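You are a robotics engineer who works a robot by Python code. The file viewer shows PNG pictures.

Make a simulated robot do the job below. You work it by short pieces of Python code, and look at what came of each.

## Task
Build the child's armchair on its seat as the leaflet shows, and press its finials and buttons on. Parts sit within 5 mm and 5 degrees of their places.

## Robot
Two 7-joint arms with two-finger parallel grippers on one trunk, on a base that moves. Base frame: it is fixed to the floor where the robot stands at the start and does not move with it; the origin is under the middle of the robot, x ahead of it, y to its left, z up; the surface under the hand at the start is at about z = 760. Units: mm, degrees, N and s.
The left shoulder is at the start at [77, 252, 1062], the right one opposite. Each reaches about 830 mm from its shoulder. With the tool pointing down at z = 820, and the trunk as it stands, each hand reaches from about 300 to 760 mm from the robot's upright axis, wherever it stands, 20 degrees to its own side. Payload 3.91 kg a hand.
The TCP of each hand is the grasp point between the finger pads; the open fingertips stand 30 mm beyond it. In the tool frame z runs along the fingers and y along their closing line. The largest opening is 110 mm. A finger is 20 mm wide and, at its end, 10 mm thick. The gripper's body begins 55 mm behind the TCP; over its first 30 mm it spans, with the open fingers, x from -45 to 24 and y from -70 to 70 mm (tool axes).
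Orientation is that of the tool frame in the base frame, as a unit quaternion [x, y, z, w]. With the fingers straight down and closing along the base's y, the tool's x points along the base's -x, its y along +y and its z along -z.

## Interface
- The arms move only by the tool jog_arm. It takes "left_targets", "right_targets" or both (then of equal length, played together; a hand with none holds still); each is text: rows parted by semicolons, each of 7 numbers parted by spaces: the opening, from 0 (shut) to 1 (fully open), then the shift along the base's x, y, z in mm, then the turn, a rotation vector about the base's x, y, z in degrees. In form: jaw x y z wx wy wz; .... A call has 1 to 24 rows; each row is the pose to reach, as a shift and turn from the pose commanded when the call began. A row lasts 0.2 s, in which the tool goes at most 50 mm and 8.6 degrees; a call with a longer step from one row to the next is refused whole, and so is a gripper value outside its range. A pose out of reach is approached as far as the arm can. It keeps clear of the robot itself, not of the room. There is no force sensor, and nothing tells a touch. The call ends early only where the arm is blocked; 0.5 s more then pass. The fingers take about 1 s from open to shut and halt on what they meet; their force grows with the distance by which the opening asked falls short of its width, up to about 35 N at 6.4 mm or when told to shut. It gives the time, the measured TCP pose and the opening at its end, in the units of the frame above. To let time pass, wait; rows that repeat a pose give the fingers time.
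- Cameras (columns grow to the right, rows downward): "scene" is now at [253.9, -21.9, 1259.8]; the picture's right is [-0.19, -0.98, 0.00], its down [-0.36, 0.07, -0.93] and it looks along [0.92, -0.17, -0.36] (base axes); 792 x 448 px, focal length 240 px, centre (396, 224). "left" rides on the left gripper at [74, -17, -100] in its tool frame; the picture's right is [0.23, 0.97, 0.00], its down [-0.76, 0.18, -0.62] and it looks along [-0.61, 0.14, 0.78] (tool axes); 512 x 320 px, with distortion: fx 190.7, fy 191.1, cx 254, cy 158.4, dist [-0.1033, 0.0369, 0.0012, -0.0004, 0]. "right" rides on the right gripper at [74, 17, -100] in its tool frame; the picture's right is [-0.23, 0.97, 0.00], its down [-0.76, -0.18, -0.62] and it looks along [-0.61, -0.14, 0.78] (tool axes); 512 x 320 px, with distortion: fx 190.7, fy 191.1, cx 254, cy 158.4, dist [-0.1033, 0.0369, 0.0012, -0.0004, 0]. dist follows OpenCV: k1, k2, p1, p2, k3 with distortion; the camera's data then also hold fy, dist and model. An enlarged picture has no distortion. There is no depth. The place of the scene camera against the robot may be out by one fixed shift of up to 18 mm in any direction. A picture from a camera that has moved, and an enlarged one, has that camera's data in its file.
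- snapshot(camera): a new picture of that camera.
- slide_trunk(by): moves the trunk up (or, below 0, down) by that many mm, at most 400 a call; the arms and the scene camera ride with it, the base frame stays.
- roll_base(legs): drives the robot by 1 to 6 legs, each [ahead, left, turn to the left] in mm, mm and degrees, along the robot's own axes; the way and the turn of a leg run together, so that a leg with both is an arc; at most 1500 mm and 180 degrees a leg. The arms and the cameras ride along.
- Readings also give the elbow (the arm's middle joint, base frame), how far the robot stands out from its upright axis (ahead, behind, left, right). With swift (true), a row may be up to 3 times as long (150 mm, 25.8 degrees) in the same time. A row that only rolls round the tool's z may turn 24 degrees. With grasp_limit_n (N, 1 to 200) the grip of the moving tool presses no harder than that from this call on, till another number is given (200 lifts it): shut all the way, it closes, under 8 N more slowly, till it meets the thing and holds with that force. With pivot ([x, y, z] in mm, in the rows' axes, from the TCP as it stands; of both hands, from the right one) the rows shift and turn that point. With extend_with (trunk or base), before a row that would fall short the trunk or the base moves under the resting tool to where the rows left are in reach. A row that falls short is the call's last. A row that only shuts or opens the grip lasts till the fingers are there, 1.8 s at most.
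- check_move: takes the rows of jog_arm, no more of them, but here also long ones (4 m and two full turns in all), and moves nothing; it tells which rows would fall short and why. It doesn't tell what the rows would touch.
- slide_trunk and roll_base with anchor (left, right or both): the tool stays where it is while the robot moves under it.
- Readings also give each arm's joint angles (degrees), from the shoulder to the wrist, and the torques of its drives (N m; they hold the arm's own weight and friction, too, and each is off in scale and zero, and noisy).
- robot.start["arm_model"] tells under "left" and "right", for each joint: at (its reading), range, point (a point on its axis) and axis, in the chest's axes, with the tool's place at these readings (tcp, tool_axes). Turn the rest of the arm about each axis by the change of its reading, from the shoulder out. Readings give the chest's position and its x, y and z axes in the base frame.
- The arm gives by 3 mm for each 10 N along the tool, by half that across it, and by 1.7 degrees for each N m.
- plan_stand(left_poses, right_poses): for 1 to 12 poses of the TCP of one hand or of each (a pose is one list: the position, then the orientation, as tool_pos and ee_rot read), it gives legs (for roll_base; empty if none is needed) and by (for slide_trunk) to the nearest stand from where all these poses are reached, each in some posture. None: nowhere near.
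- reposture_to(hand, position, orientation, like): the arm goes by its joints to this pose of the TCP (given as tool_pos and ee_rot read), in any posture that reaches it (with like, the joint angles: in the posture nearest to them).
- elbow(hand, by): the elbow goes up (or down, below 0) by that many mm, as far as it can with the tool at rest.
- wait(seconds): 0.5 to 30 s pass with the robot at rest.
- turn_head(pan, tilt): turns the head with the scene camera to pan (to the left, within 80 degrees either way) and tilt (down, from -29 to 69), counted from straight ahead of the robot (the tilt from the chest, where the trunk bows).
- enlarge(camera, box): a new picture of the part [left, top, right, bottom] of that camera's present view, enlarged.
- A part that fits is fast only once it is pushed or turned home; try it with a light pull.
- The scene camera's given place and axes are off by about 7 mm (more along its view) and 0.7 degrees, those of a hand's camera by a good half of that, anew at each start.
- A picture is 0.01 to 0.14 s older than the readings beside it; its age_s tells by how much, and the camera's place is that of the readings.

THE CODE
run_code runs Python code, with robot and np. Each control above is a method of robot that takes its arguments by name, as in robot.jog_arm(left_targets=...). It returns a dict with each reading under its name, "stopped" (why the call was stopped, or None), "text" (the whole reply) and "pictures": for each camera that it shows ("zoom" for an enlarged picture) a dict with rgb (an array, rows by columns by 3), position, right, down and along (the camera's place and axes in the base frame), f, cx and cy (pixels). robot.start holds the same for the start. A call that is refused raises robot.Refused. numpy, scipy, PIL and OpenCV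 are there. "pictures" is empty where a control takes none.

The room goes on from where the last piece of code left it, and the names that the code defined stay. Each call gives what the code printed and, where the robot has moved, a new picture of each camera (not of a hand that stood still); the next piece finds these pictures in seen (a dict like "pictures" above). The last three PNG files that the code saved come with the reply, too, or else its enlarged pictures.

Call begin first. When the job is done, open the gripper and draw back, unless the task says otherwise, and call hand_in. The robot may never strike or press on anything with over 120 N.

Request:
begin()

```text
The code runs in /workdir/runs/start0.
time_s: 0.0
left_tool_pos: [416.6, 115.8, 1254.9]
left_ee_rot: [0.0, 1.0, 0.001, 0.0]
left_width: 110.0
left_joint angles: [169.3, 23.1, -87.9, 79.8, 132.2, -115.2, 67.5]
left_joint torques: [12.81, 0.39, 4.86, -5.4, 0.05, 0.11, 0.11]
left_elbow: [295.0, 354.9, 1298.7]
right_tool_pos: [395.8, -267.8, 1163.1]
right_ee_rot: [0.0, 1.0, 0.001, 0.0]
right_width: 110.1
right_joint angles: [19.7, 138.7, 41.6, 106.0, 141.1, -92.9, 41.5]
right_joint torques: [9.37, 6.27, 5.68, -6.0, -0.03, 0.0, 0.01]
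right_elbow: [155.6, -454.8, 1313.8]
trunk travel left (down, up): [-325.0, 189.0]
robot x, y, heading: [3.3, 0.3, 0.2]
stands out: [465.0, 311.0, 423.0, 538.0]
chest position: [60.4, -0.6, 1072.3]
chest axes: [[0.8457, 0.0, -0.5337], [0.0, 1.0, 0.0], [0.5337, 0.0, 0.8457]]
head pan, tilt: [-10.7, 21.4]
at 0 s; pictures: scene, right, left
```

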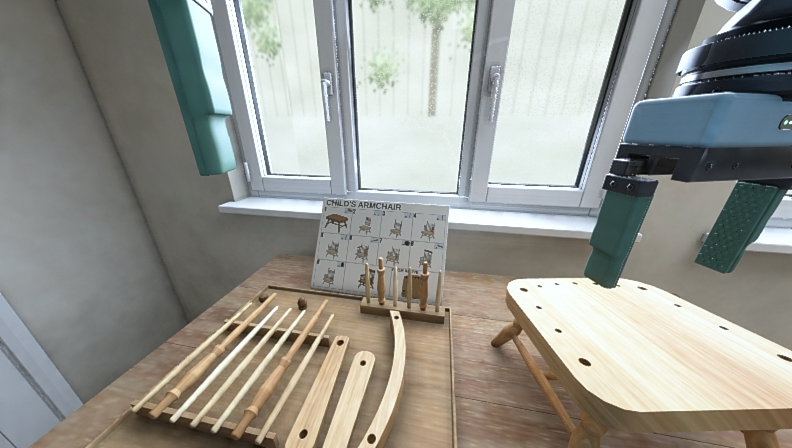

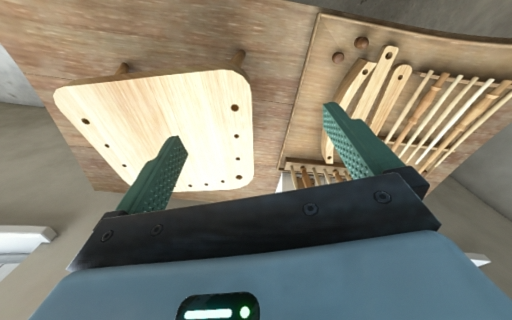

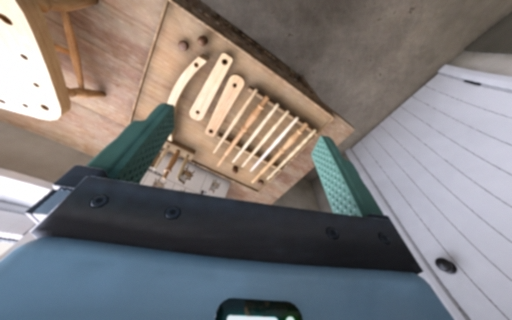

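```python
import time
print(robot.start.keys())
print(robot.start['arm_model'])
r=robot.enlarge(camera='scene',box=[305,190,455,305])
print(r['text'])
for k,v in r['pictures'].items(): print(k,{a:(b if a!='rgb' else b.shape) for a,b in v.items()})
```

```text
dict_keys(['stopped', 'text', 'time_s', 'left_tool_pos', 'left_ee_rot', 'left_width', 'left_joint angles', 'left_joint torques', 'left_elbow', 'right_tool_pos', 'right_ee_rot', 'right_width', 'right_joint angles', 'right_joint torques', 'right_elbow', 'trunk travel left (down, up)', 'robot x, y, heading', 'stands out', 'chest position', 'chest axes', 'head pan, tilt', 'pictures', 'arm_model'])
{'left': {'at': [169.3, 23.07, -87.87, 79.82, 132.16, -115.17, 67.48], 'range': [[-66.0, 170.0], [-23.0, 147.0], [-147.0, 147.0], [2.0, 144.0], [-164.0, 164.0], [-115.0, 115.0], [-172.0, 172.0]], 'point': [[20.0, 182.0, 0.0], [20.0, 252.0, 0.0], [37.1, 291.1, 90.3], [78.0, 354.8, 312.6], [89.3, 289.1, 390.8], [103.0, 114.5, 504.7], [132.4, 114.5, 458.2]], 'axis': [[0.0, -1.0, 0.0], [-0.9826, 0.0, 0.1857], [-0.1709, -0.3918, -0.904], [0.9846, -0.0342, -0.1713], [-0.0658, 0.8357, -0.5452], [-0.7808, -0.3834, -0.4933], [-0.5343, 0.0004, 0.8453]], 'slides': [False, False, False, False, False, False, False], 'tcp': [204.5, 114.4, 344.1], 'tool_axes': [[-0.8453, -0.0004, -0.5343], [-0.0001, 1.0, -0.0006], [0.5343, -0.0004, -0.8453]]}, 'right': {'at': [19.69, 138.71, 41.56, 106.04, 141.15, -92.93, 41.47], 'range': [[-66.0, 170.0], [-23.0, 147.0], [-147.0, 147.0], [2.0, 144.0], [-164.0, 164.0], [-115.0, 115.0], [-172.0, 172.0]], 'point': [[20.0, -182.0, 0.0], [20.0, -252.0, 0.0], [-5.3, -317.9, 70.6], [-47.5, -456.6, 255.4], [9.3, -406.5, 324.8], [135.7, -268.3, 417.3], [165.1, -268.3, 370.8]], 'axis': [[0.0, -1.0, 0.0], [-0.9415, 0.0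, -0.337], [-0.2532, -0.6599, 0.7075], [-0.791, 0.5622, 0.2413], [0.6052, 0.6614, 0.4429], [0.5599, -0.7492, 0.3537], [0.5341, 0.0, -0.8454]], 'slides': [False, False, False, False, False, False, False], 'tcp': [237.2, -268.3, 256.7], 'tool_axes': [[-0.8454, -0.0001, -0.5341], [-0.0001, 1.0, 0.0], [0.5341, 0.0, -0.8454]]}}
3.90 times; it has an f, cx and cy of its own
zoom {'position': array([ 253.9,  -21.9, 1259.8]), 'right': array([-0.1865, -0.9825,  0.    ]), 'down': array([-0.3578,  0.0679, -0.9313]), 'along': array([ 0.915 , -0.1736, -0.3642]), 'f': 935.8, 'cx': 458.3, 'cy': 132.5, 'age_s': 0.027, 'rgb': (448, 792, 3)}
at 0 s; pictures: 002_zoom.png
```

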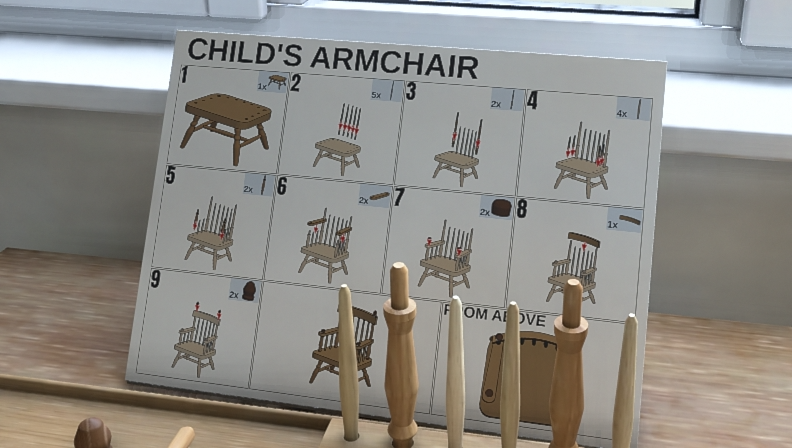

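```python
from PIL import Image
import cv2
def save(rgb,name,scale=1):
    im=Image.fromarray(rgb)
    if scale!=1: im=im.resize((int(im.width*scale),int(im.height*scale)),Image.LANCZOS)
    im.save(name)
for i,b in enumerate([[318,203,388,263],[378,206,452,270],[308,253,448,305]]):
    r=robot.enlarge(camera='scene',box=b)
    print(r['text'])
    save(r['pictures']['zoom']['rgb'],f'leaf{i}.png',2)
```

```text
7.47 times; it has an f, cx and cy of its own
7.00 times; it has an f, cx and cy of its own
5.66 times; it has an f, cx and cy of its own
at 0 s; pictures: leaf0.png, leaf1.png, leaf2.png
```

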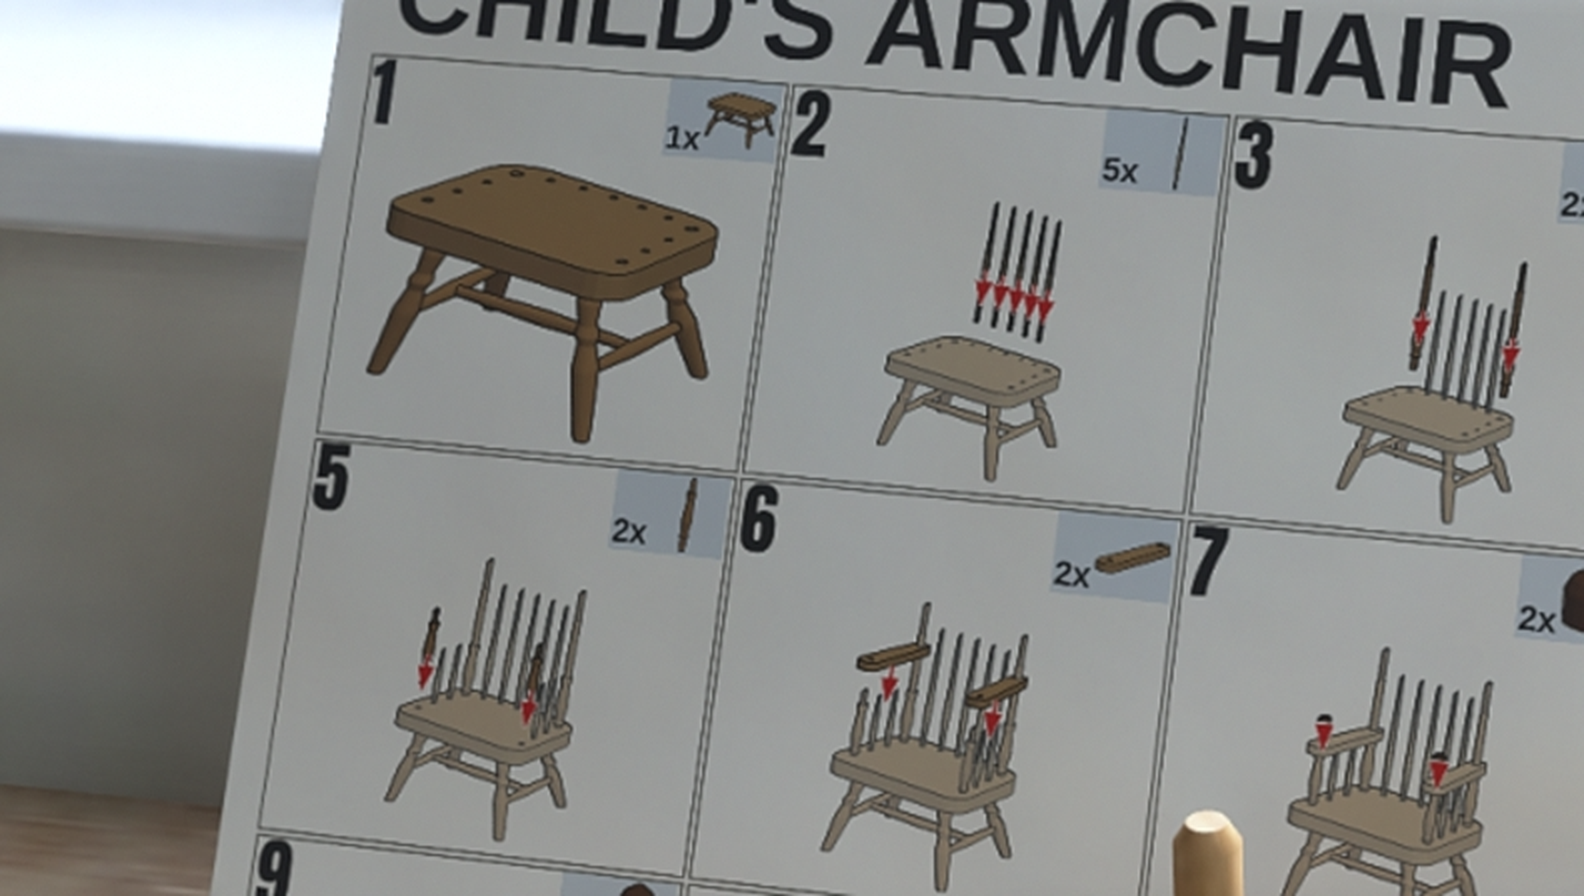

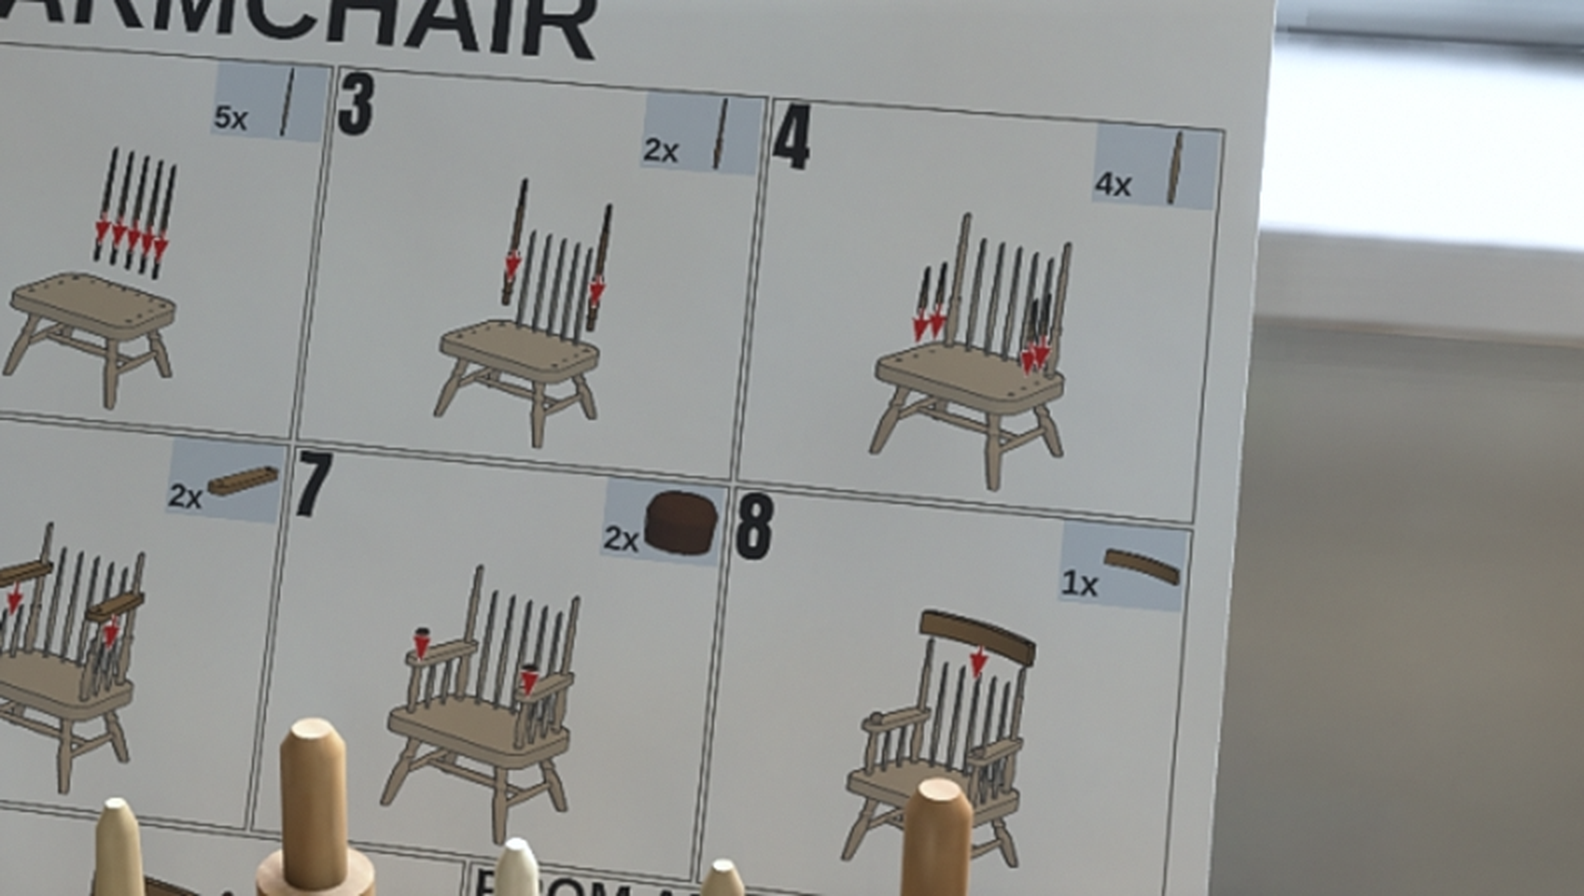

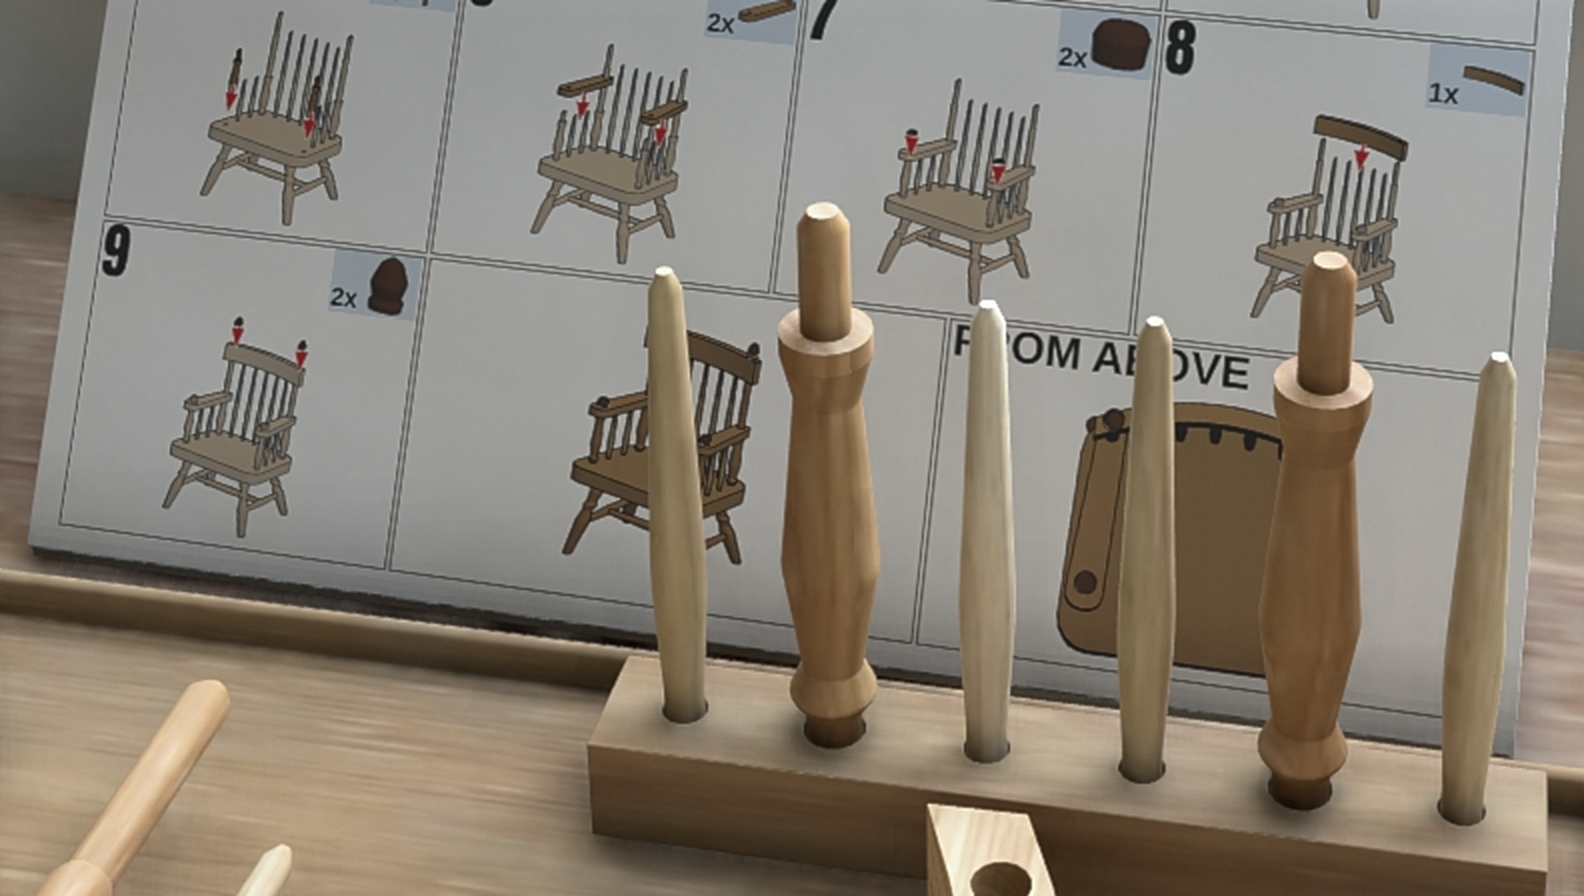

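```python
import pickle
PICS={}
def keep(name,p):
    PICS[name]=p
    return p
r=robot.turn_head(pan=10,tilt=45); print(r['text'])
p=keep('s1',robot.snapshot(camera='scene')['pictures']['scene']); save(p['rgb'],'a.png',2)
print({a:b for a,b in p.items() if a!='rgb'})
r=robot.turn_head(pan=-45,tilt=45); print(r['text'])
p=keep('s2',robot.snapshot(camera='scene')['pictures']['scene']); save(p['rgb'],'b.png',2)
print({a:b for a,b in p.items() if a!='rgb'})
```

```text
time_s: 1.2
left_tool_pos: [416.6, 115.8, 1254.9]
left_ee_rot: [0.0, 1.0, 0.001, 0.0]
left_width: 110.0
left_joint angles: [169.3, 23.1, -87.9, 79.8, 132.2, -115.2, 67.5]
left_joint torques: [12.8, 0.24, 4.7, -5.48, 0.05, 0.1, 0.1]
left_elbow: [295.0, 354.9, 1298.7]
right_tool_pos: [395.8, -267.7, 1163.1]
right_ee_rot: [0.0, 1.0, 0.001, 0.0]
right_width: 110.1
right_joint angles: [19.7, 138.7, 41.6, 106.0, 141.2, -92.9, 41.5]
right_joint torques: [9.2, 5.83, 5.5, -6.1, -0.02, -0.06, -0.02]
right_elbow: [155.6, -454.8, 1313.8]
trunk travel left (down, up): [-325.0, 189.0]
robot x, y, heading: [3.3, 0.3, 0.2]
stands out: [465.0, 311.0, 423.0, 538.0]
chest position: [60.4, -0.6, 1072.3]
chest axes: [[0.8457, 0.0, -0.5337], [0.0, 1.0, 0.0], [0.5337, 0.0, 0.8457]]
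head pan, tilt: [4.1, 38.2]
cut short: leg 1
{'position': array([ 245.2,    7.7, 1226.7]), 'right': array([ 0.0719, -0.9974,  0.    ]), 'down': array([-0.6162, -0.0444, -0.7864]), 'along': array([ 0.7843,  0.0566, -0.6178]), 'f': 240.2, 'cx': 396.0, 'cy': 224.0, 'age_s': 0.029}
time_s: 3.7
left_tool_pos: [416.6, 115.8, 1254.9]
left_ee_rot: [0.0, 1.0, 0.001, 0.0]
left_width: 110.0
left_joint angles: [169.3, 23.1, -87.9, 79.8, 132.2, -115.2, 67.5]
left_joint torques: [12.87, 0.3, 4.58, -5.34, 0.05, 0.12, 0.09]
left_elbow: [295.0, 354.9, 1298.7]
right_tool_pos: [395.8, -267.7, 1163.1]
right_ee_rot: [0.0, 1.0, 0.001, 0.0]
right_width: 110.1
right_joint angles: [19.7, 138.7, 41.6, 106.0, 141.2, -92.9, 41.5]
right_joint torques: [9.39, 6.33, 5.67, -5.96, -0.04, -0.03, -0.01]
right_elbow: [155.6, -454.8, 1313.8]
trunk travel left (down, up): [-325.0, 189.0]
robot x, y, heading: [3.3, 0.3, 0.2]
stands out: [465.0, 311.0, 423.0, 538.0]
chest position: [60.4, -0.6, 1072.3]
chest axes: [[0.8457, 0.0, -0.5336], [0.0, 1.0, 0.0], [0.5336, 0.0, 0.8457]]
head pan, tilt: [-44.9, 45.0]
{'position': array([ 209.3,  -70.5, 1214.4]), 'right': array([-0.7064, -0.7078,  0.    ]), 'down': array([-0.5004,  0.4994, -0.7072]), 'along': array([ 0.5006, -0.4996, -0.707 ]), 'f': 240.2, 'cx': 396.0, 'cy': 224.0, 'age_s': 0.042}
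at 4 s; pictures: scene, a.png, b.png
```

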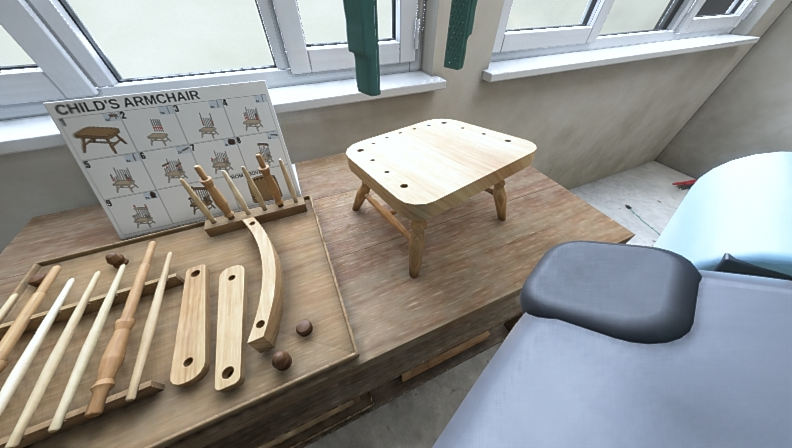

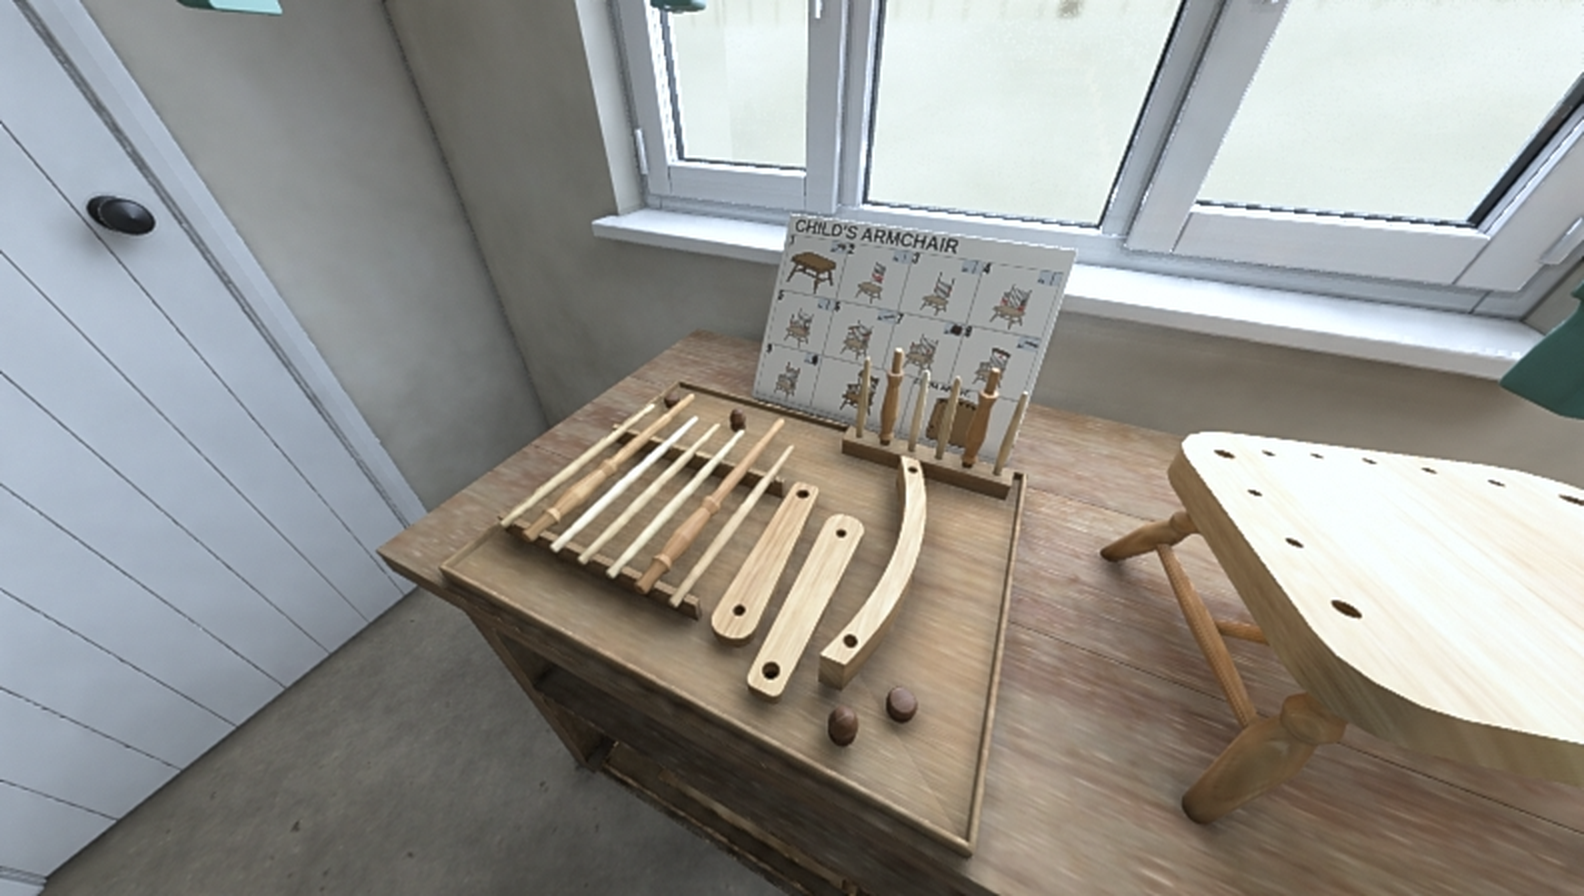

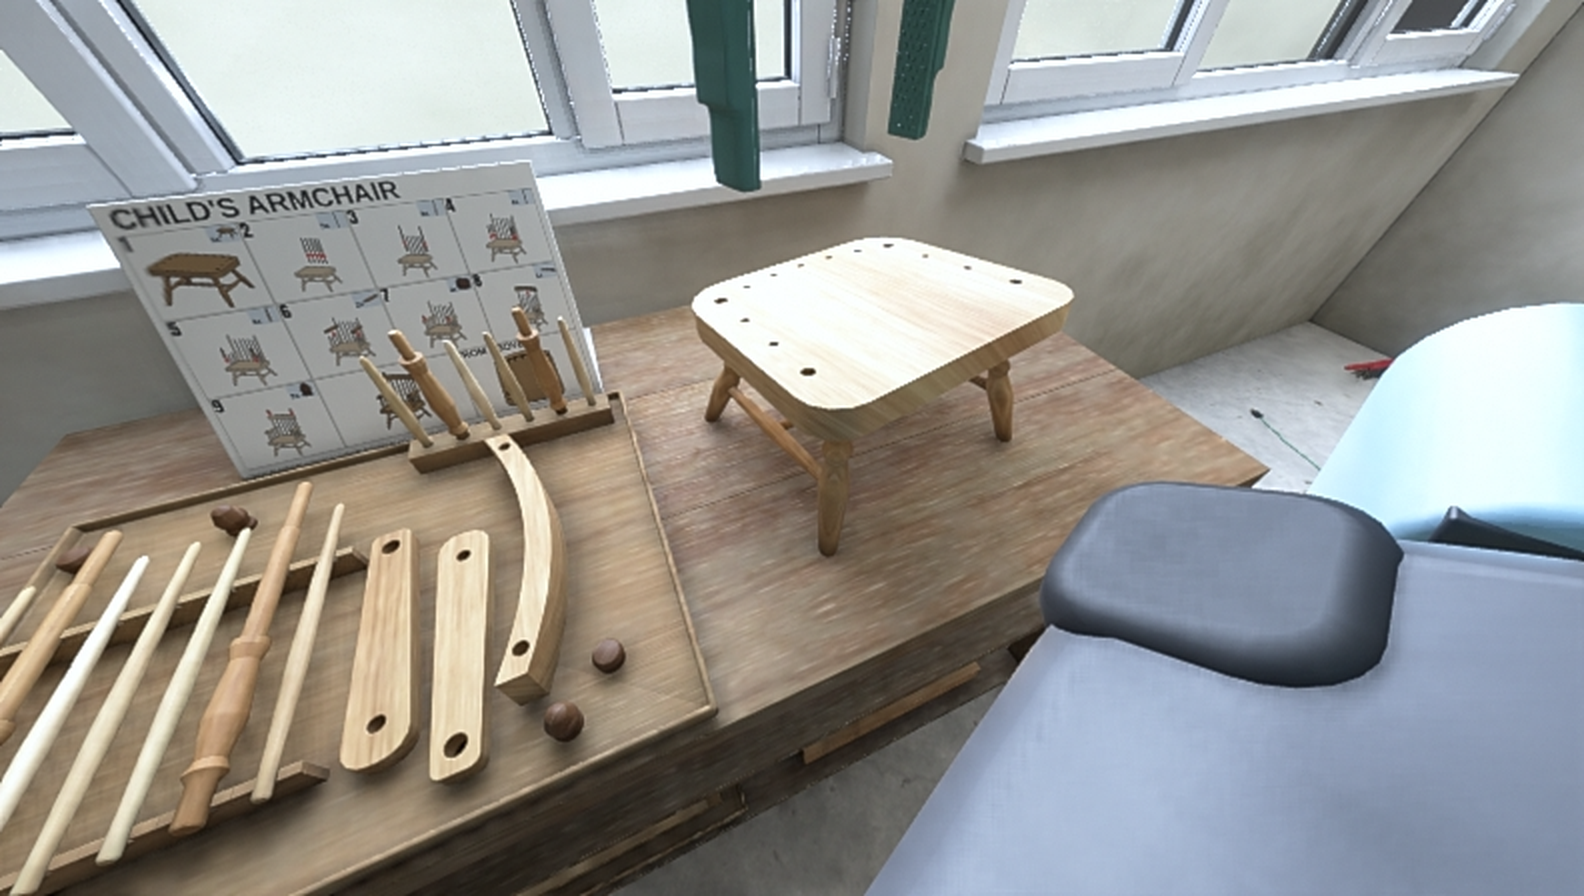

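```python
from scipy.spatial.transform import Rotation as Rot
np.set_printoptions(precision=2,suppress=True,linewidth=160)
A=lambda *a: np.array(a[0] if len(a)==1 else a,float)
def unit(v): v=A(v); return v/np.linalg.norm(v)
def camR(p):
    M=np.stack([p['right'],p['down'],p['along']],1).astype(float)
    U,S,Vt=np.linalg.svd(M); return U@Vt
def ray(p,u,v):
    fy=p.get('fy',p['f'])
    if 'dist' in p:
        K=np.array([[p['f'],0,p['cx']],[0,fy,p['cy']],[0,0,1.]])
        xy=cv2.undistortPointsIter(np.array([[[u,v]]],float),K,np.array(p['dist'],float),None,None,(3,50,1e-9))[0,0]
    else: xy=[(u-p['cx'])/p['f'],(v-p['cy'])/fy]
    return A(p['position']),unit(camR(p)@A(xy[0],xy[1],1))
def proj(p,X):
    X=np.atleast_2d(X); c=(X-p['position'])@camR(p); fy=p.get('fy',p['f'])
    x=c[:,0]/c[:,2]; y=c[:,1]/c[:,2]
    if 'dist' in p:
        k1,k2,p1,p2,k3=p['dist']; r2=x*x+y*y; d=1+k1*r2+k2*r2**2+k3*r2**3
        x,y=x*d+2*p1*x*y+p2*(r2+2*x*x), y*d+p1*(r2+2*y*y)+2*p2*x*y
    return np.stack([p['f']*x+p['cx'],fy*y+p['cy']],1)
def onz(p,u,v,z):
    o,d=ray(p,u,v); return o+d*(z-o[2])/d[2]
def tri(obs):
    M=np.zeros((3,3)); b=np.zeros(3); rs=[]
    for p,u,v in obs:
        o,d=ray(p,u,v); P=np.eye(3)-np.outer(d,d); M+=P; b+=P@o; rs.append((o,P))
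    X=np.linalg.solve(M,b); return X,[round(float(np.linalg.norm(P@(X-o))),2) for o,P in rs]
s1,s2=PICS['s1'],PICS['s2']
print({k:v for k,v in robot.start['pictures']['right'].items() if k!='rgb'})
for n,(u,v) in dict(trayFR=(716,712),trayBR=(620,395),legFL=(827,553),legFR=(1003,440),legBL=(711,420),tableFR=(1268,469)).items():
    print(n,onz(s2,u/2,v/2,760))
for n,(u,v) in dict(trayFR=(971,853),trayFL=(441,570),trayBL=(680,383),tableFL=(378,552),tableBL=(693,330),legFL=(1198,815),legBL=(1105,555)).items():
    print(n,onz(s1,u/2,v/2,760))
pr=robot.start['pictures']['right']
print(tri([(s1,1346/2,608/2),(s2,808/2,371/2),(pr,234.5,107.5)]))
print(tri([(s1,1224/2,453/2),(s2,721/2,300/2),(pr,239,177)]))
print(tri([(s2,1015/2,281/2),(pr,86,121)]))
print(tri([(s1,771/2,671/2),(s2,456/2,744/2),(pr,389,55)]))
```

```text
{'position': array([ 323.9, -249.7, 1263.6]), 'right': array([ 0.23,  0.97, -0.  ]), 'down': array([ 0.76, -0.18,  0.62]), 'along': array([ 0.61, -0.14, -0.78]), 'f': 190.7, 'cx': 254.0, 'cy': 158.4, 'fy': 191.1, 'dist': array([-0.1 ,  0.04,  0.  , -0.  ,  0.  ]), 'model': 'radial', 'age_s': 0.039}
trayFR [ 349.21 -117.43  760.  ]
trayBR [ 793.56 -288.15  760.  ]
legFL [ 388.49 -303.62  760.  ]
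legFR [ 339.14 -605.67  760.  ]
legBL [ 652.16 -349.89  760.  ]
tableFR [  73.07 -796.58  760.  ]
trayFR [ 351.47 -120.76  760.  ]
trayFL [573.64 449.61 760.  ]
trayBL [1021.77  277.03  760.  ]
tableFL [594.01 544.59 760.  ]
tableBL [1257.28  307.77  760.  ]
legFL [ 388.58 -306.47  760.  ]
legBL [ 653.62 -347.31  760.  ]
(array([ 435.7 , -310.64,  975.44]), [1.3, 3.35, 3.63])
(array([ 600.18, -349.27,  962.87]), [2.09, 3.19, 1.17])
(array([ 390.15, -571.26,  980.71]), [7.42, 7.42])
(array([466.18,  42.96, 786.06]), [0.98, 0.35, 1.33])
at 4 s; pictures: none, as the robot has not moved
```

```python
r=robot.turn_head(pan=0,tilt=45); print(r['head pan, tilt'], r['stopped'])
r=robot.snapshot(camera='scene'); p=keep('s3',r['pictures']['scene'])
print({k:v for k,v in r.items() if k not in('pictures',)})
def zoom_at(cam,p,X,half=None,mag=6):
    u,v=proj(p,X)[0]; H,W=p['rgb'].shape[:2]
    w,h=W/mag/2,H/mag/2
    u=min(max(u,w),W-w); v=min(max(v,h),H-h)
    return robot.enlarge(camera=cam,box=[u-w,v-h,u+w,v+h])['pictures']['zoom']
z=zoom_at('scene',p,A(680,260,780),mag=3); save(z['rgb'],'a.png',2)
z=zoom_at('scene',p,A(870,180,780),mag=6); save(z['rgb'],'b.png',1.5)
z=zoom_at('scene',p,A(480,0,780),mag=4); save(z['rgb'],'c.png',1.5)
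```

```text
[-26.6, 45.0] None
{'stopped': None, 'text': 'taken', 'taken': ''}
at 5 s; pictures: scene, a.png, b.png, c.png
```

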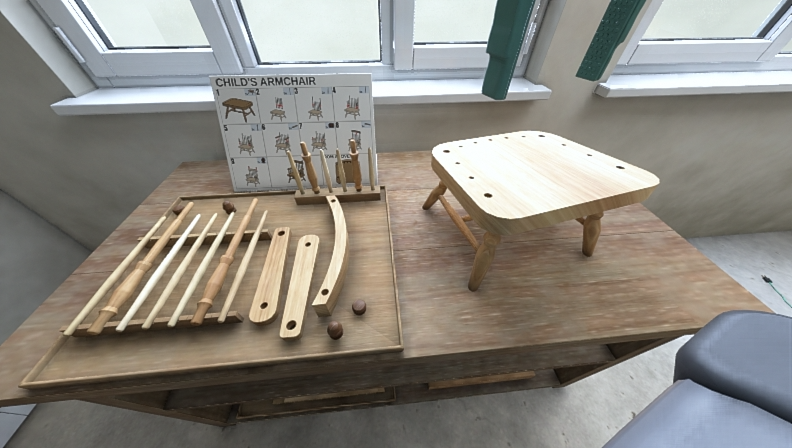

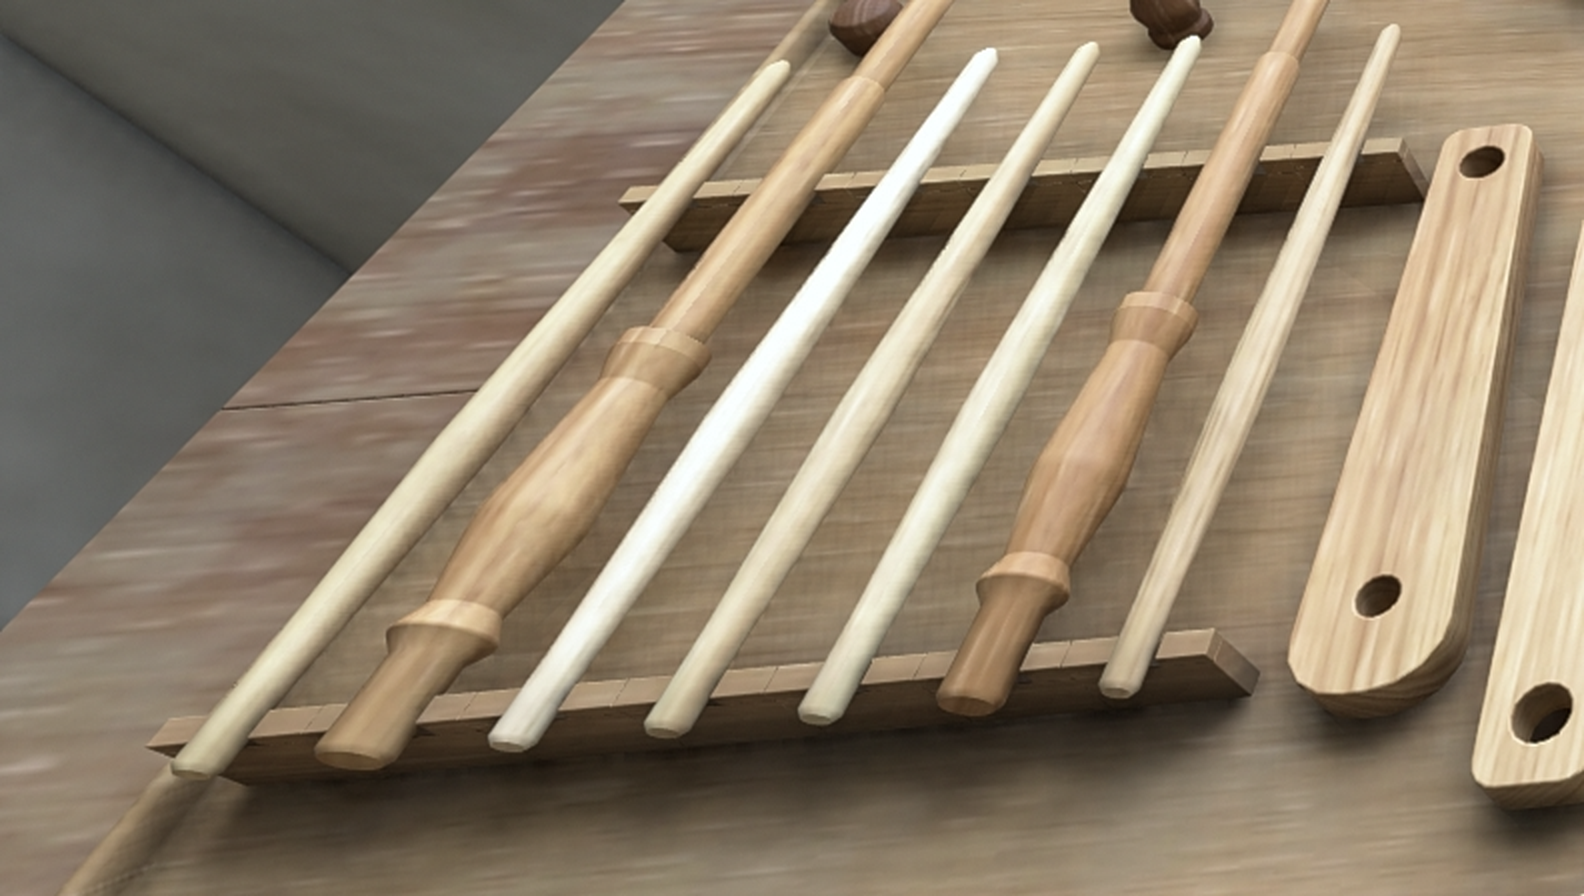

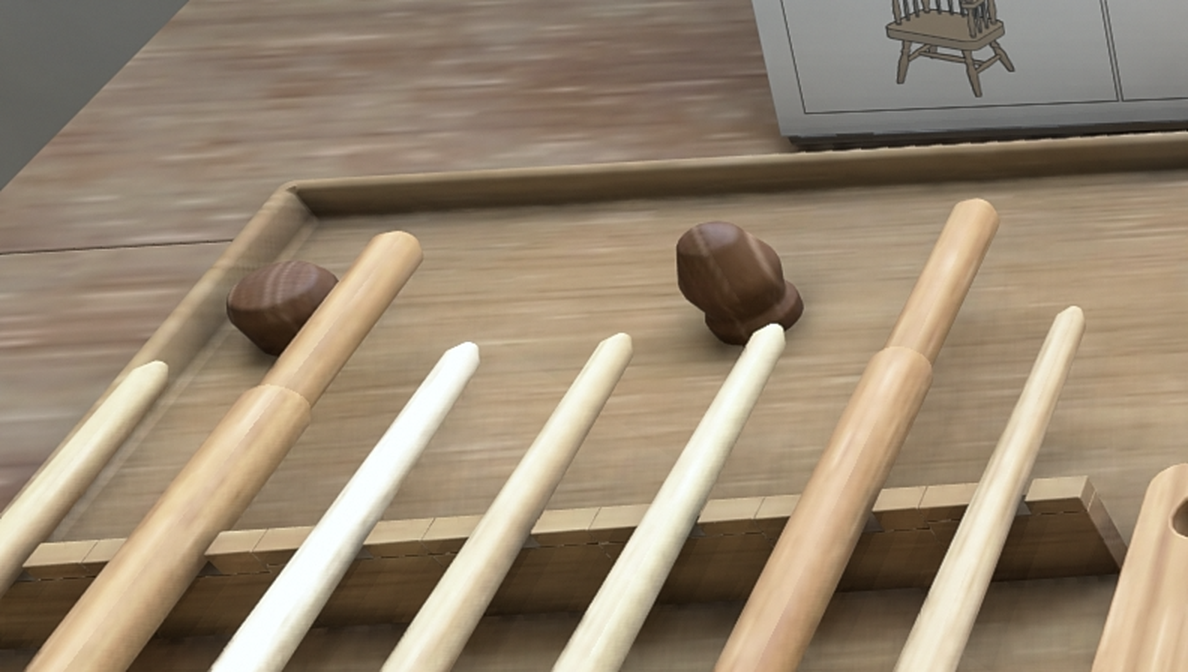

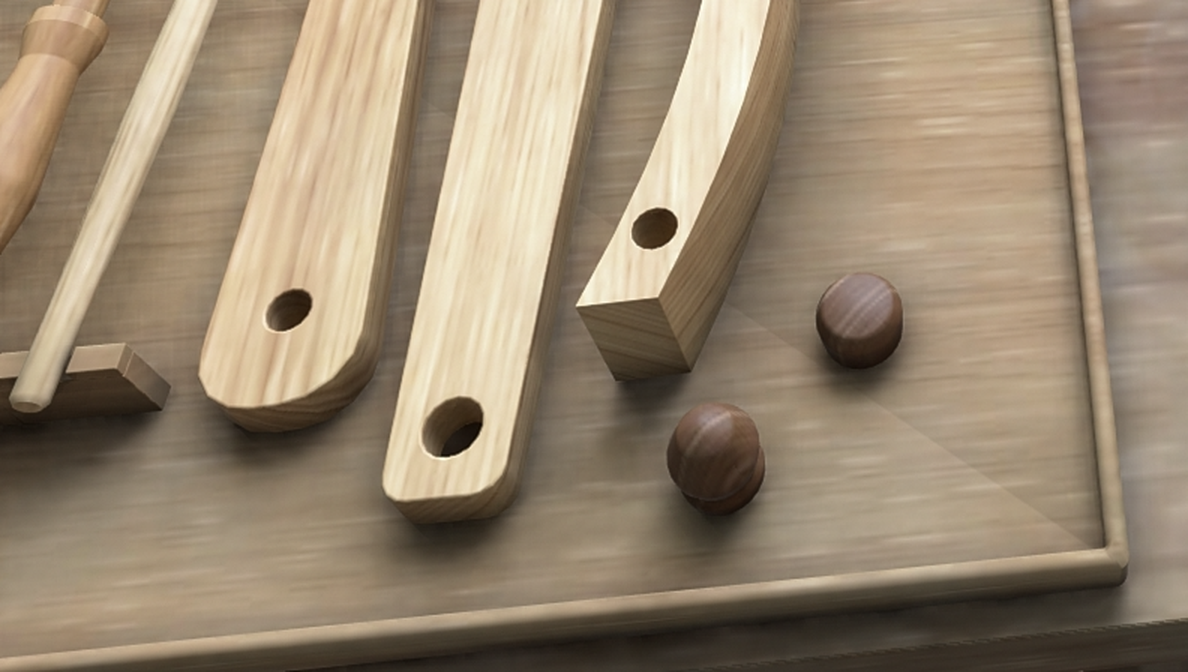

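```python
LIB='''
from scipy.spatial.transform import Slerp
JAW=globals().get('JAW',{'left':1.0,'right':1.0})
ST=globals().get('ST',dict(robot.start))
def upd(r):
    for k,v in r.items():
        if k!='pictures': ST[k]=v
    return r
def pose(h): return A(ST[h+'_tool_pos']),Rot.from_quat(ST[h+'_ee_rot']).as_matrix()
def rv(R): return Rot.from_matrix(R).as_rotvec(degrees=True)
def Rv(v): return Rot.from_rotvec(A(v),degrees=True).as_matrix()
def Rz(a): return Rv([0,0,a])
def quat(R): return [float(x) for x in Rot.from_matrix(R).as_quat()]
def toolR(z,x):
    z=unit(z); x=A(x); x=unit(x-z*(x@z)); return np.stack([x,np.cross(z,x),z],1)
RDOWN=toolR([0,0,-1],[-1,0,0])
def rowtxt(rows): return '; '.join(' '.join('%.3f'%x for x in r) for r in rows)
def mkrows(jaw,dp,dw,step=45,astep=8):
    n=max(1,int(np.ceil(max(np.linalg.norm(dp)/step,np.linalg.norm(dw)/astep))))
    return [[jaw,*(dp*i/n),*(dw*i/n)] for i in range(1,n+1)]
def short(h):
    p,R=pose(h)
    return f"{h} p={p} z={R[:,2]} x={R[:,0]} w={ST[h+'_width']} q={ST[h+'_joint angles']} elbow={ST[h+'_elbow']}"
def rel(h,dp=(0,0,0),dw=(0,0,0),jaw=None,step=45,astep=8,**kw):
    dp=A(dp); dw=A(dw)
    if jaw is not None: JAW[h]=jaw
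    n=max(1,int(np.ceil(max(np.linalg.norm(dp)/step,np.linalg.norm(dw)/astep))))
    k=int(np.ceil(n/24))
    for i in range(k):
        rows=mkrows(JAW[h],dp/k,dw/k,step*1.0001,astep*1.0001)
        r=upd(robot.jog_arm(**{h+'_targets':rowtxt(rows)},**kw))
        if r['stopped']:
            print('STOPPED',h,r['stopped']); print(r['text'][-400:]); return r
    return r
def goto(h,p=None,R=None,jaw=None,step=45,astep=8,fine=False,**kw):
    p0,R0=pose(h)
    if p is None: p=p0
    if R is None: R=R0
    r=rel(h,A(p)-p0,rv(R@R0.T),jaw,step,astep,**kw)
    p1,R1=pose(h); e=np.linalg.norm(p1-p); ea=np.linalg.norm(rv(R@R1.T))
    if e>3 or ea>1.5: print('OFF',h,p1-p,ea, r['text'].splitlines()[-1])
    elif fine and not r['stopped'] and (e>0.25 or ea>0.2):
        r=rel(h,A(p)-p1,rv(R@R1.T),None,step,astep)
    return r
def check(h,poses):
    p0,R0=pose(h)
    rows=[[JAW[h],*(A(p)-p0),*rv(R@R0.T)] for p,R in poses]
    return robot.check_move(**{h+'_targets':rowtxt(rows)})['text']
def grip(h,jaw,n=1,**kw):
    JAW[h]=jaw
    return upd(robot.jog_arm(**{h+'_targets':rowtxt([[jaw,0,0,0,0,0,0]]*n)},**kw))
def snap(c): 
    p=robot.snapshot(camera=c)['pictures'][c]; tag(p,c); return p
def tag(p,c):
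    p['cam']=c
    if c!='scene': p['tool']=pose(c)
    p['base']=ST['robot x, y, heading']; p['head']=ST['head pan, tilt']; p['chest']=ST['chest position']
    return p
def head(pan,tilt):
    r=upd(robot.turn_head(pan=pan,tilt=tilt)); return r['head pan, tilt']
def rest(s=0.5): return upd(robot.wait(seconds=s))
'''
exec(LIB)
r=rest(); print(r['text'])
print(check('left',[(A(450,250,1150),RDOWN),(A(550,300,1000),Rz(-21)@RDOWN)]))
print(check('right',[(A(520,-400,1130),Rz(-10)@RDOWN)]))
np.set_printoptions(precision=4)
print({k:v for k,v in snap('right').items() if k!='rgb'})
np.set_printoptions(precision=2)
```

```text
time_s: 5.5
left_tool_pos: [416.6, 115.8, 1254.9]
left_ee_rot: [0.0, 1.0, 0.001, 0.0]
left_width: 110.0
left_joint angles: [169.3, 23.1, -87.9, 79.8, 132.2, -115.2, 67.5]
left_joint torques: [12.69, 0.21, 4.76, -5.36, 0.07, 0.11, 0.12]
left_elbow: [295.0, 354.9, 1298.7]
right_tool_pos: [395.8, -267.7, 1163.1]
right_ee_rot: [0.0, 1.0, 0.001, 0.0]
right_width: 110.1
right_joint angles: [19.7, 138.7, 41.6, 106.0, 141.2, -92.9, 41.5]
right_joint torques: [9.09, 6.32, 5.48, -5.94, -0.04, -0.01, 0.0]
right_elbow: [155.6, -454.8, 1313.8]
trunk travel left (down, up): [-325.0, 189.0]
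robot x, y, heading: [3.3, 0.3, 0.2]
stands out: [465.0, 311.0, 423.0, 538.0]
chest position: [60.4, -0.6, 1072.3]
chest axes: [[0.8457, 0.0, -0.5337], [0.0, 1.0, 0.0], [0.5337, 0.0, 0.8457]]
head pan, tilt: [-26.6, 45.0]
every row is in reach
every row is in reach
{'position': array([ 323.9, -249.7, 1263.6]), 'right': array([ 0.2273,  0.9739, -0.0005]), 'down': array([ 0.7613, -0.1775,  0.6236]), 'along': array([ 0.6072, -0.142 , -0.7818]), 'f': 190.7, 'cx': 254.0, 'cy': 158.4, 'fy': 191.1, 'dist': array([-0.1033,  0.0369,  0.0012, -0.0004,  0.    ]), 'model': 'radial', 'age_s': 0.045, 'cam': 'right', 'tool': (array([ 395.8, -267.7, 1163.1]), array([[-1.   ,  0.   ,  0.   ],
       [ 0.   ,  1.   ,  0.002],
       [ 0.   ,  0.002, -1.   ]])), 'base': [3.3, 0.3, 0.2], 'head': [-26.6, 45.0], 'chest': [60.4, -0.6, 1072.3]}
at 5 s; pictures: scene
```

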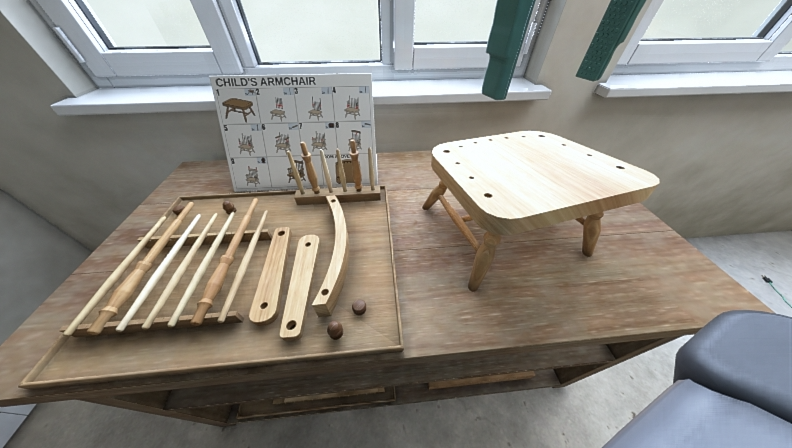

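```python
goto('left',A(500,260,1100),RDOWN); print(short('left'))
goto('right',A(480,-440,1130),Rz(-10)@RDOWN); print(short('right'))
print(head(-20,35)); print(ST['chest position'],ST['chest axes'])
```

```text
OFF left [-0.5 -2.1 -2.4] 0.0 head pan, tilt: [-26.6, 45.0]
left p=[ 499.5  257.9 1097.6] z=[ 0.  0. -1.] x=[-1.  0.  0.] w=110.0 q=[154.0, 45.6, -95.3, 94.3, 114.0, -105.4, 51.0] elbow=[294.2, 467.8, 1195.5]
right p=[ 481.9 -440.9 1130.5] z=[-0.   -0.01 -1.  ] x=[-0.98  0.17  0.  ] w=110.1 q=[9.7, 129.1, 34.1, 84.2, 125.0, -98.4, 26.0] elbow=[182.2, -499.8, 1257.4]
[-20.1, 35.0]
[60.7, 0.0, 1072.9] [[0.8461, 0.0, -0.533], [0.0, 1.0, 0.0], [0.533, 0.0, 0.8461]]
at 10 s; pictures: scene, right, left
```

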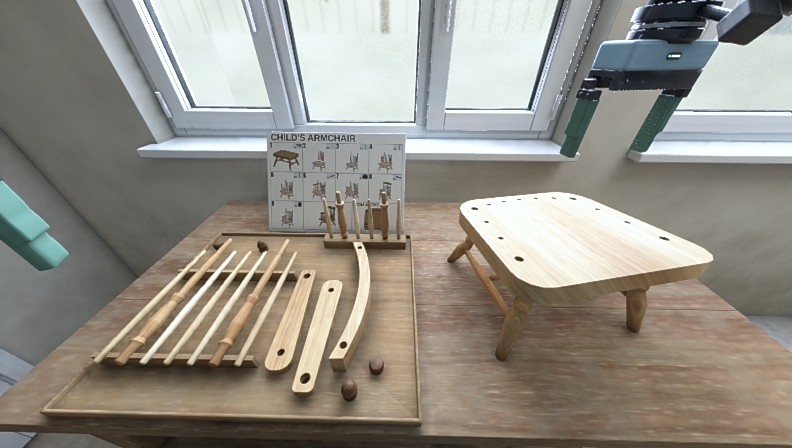

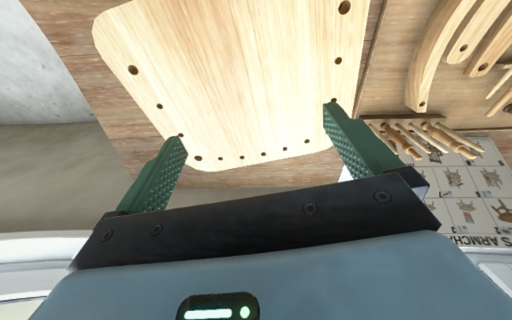

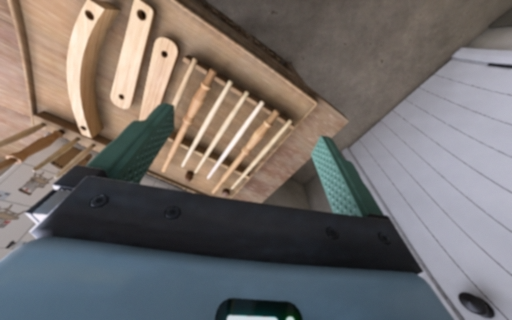

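```python
def zoom(cam,u,v,mag=6):
    W,H=(792,448) if cam=='scene' else (512,320)
    w,h=W/mag/2,H/mag/2
    u=min(max(u,w),W-w); v=min(max(v,h),H-h)
    z=robot.enlarge(camera=cam,box=[float(u-w),float(v-h),float(u+w),float(v+h)])['pictures']['zoom']
    return tag(z,cam)
t=time.time()
z1=zoom('right',150,90,6); z2=zoom('right',230,155,6); z3=zoom('scene',505,245,6); z4=zoom('scene',545,200,6)
print(time.time()-t)
print({k:v for k,v in z1.items() if k!='rgb'},z1['rgb'].shape)
def mosaic(ims,cols=2,name='m.png',scale=1):
    ims=[i['rgb'] if isinstance(i,dict) else i for i in ims]
    h=max(i.shape[0] for i in ims); w=max(i.shape[1] for i in ims); rows=(len(ims)+cols-1)//cols
    M=np.zeros((h*rows,w*cols,3),np.uint8)
    for k,i in enumerate(ims): M[(k//cols)*h:(k//cols)*h+i.shape[0],(k%cols)*w:(k%cols)*w+i.shape[1]]=i
    save(M,name,scale)
mosaic([z1,z2,z3,z4])
```

```text
2.6260464191436768
{'position': array([ 411.3, -410.4, 1229.2]), 'right': array([ 0.39,  0.92, -0.01]), 'down': array([ 0.72, -0.3 ,  0.62]), 'along': array([ 0.57, -0.25, -0.78]), 'f': 1025.3, 'cx': 845.3, 'cy': 547.5, 'age_s': 0.042, 'cam': 'right', 'tool': (array([ 480.5, -440.6, 1130.6]), array([[-0.98,  0.17,  0.  ],
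       [ 0.17,  0.98, -0.01],
       [-0.  , -0.01, -1.  ]])), 'base': [3.3, 0.3, 0.2], 'head': [-20.1, 35.0], 'chest': [60.7, 0.0, 1072.9]} (320, 512, 3)
at 10 s; pictures: m.png
```

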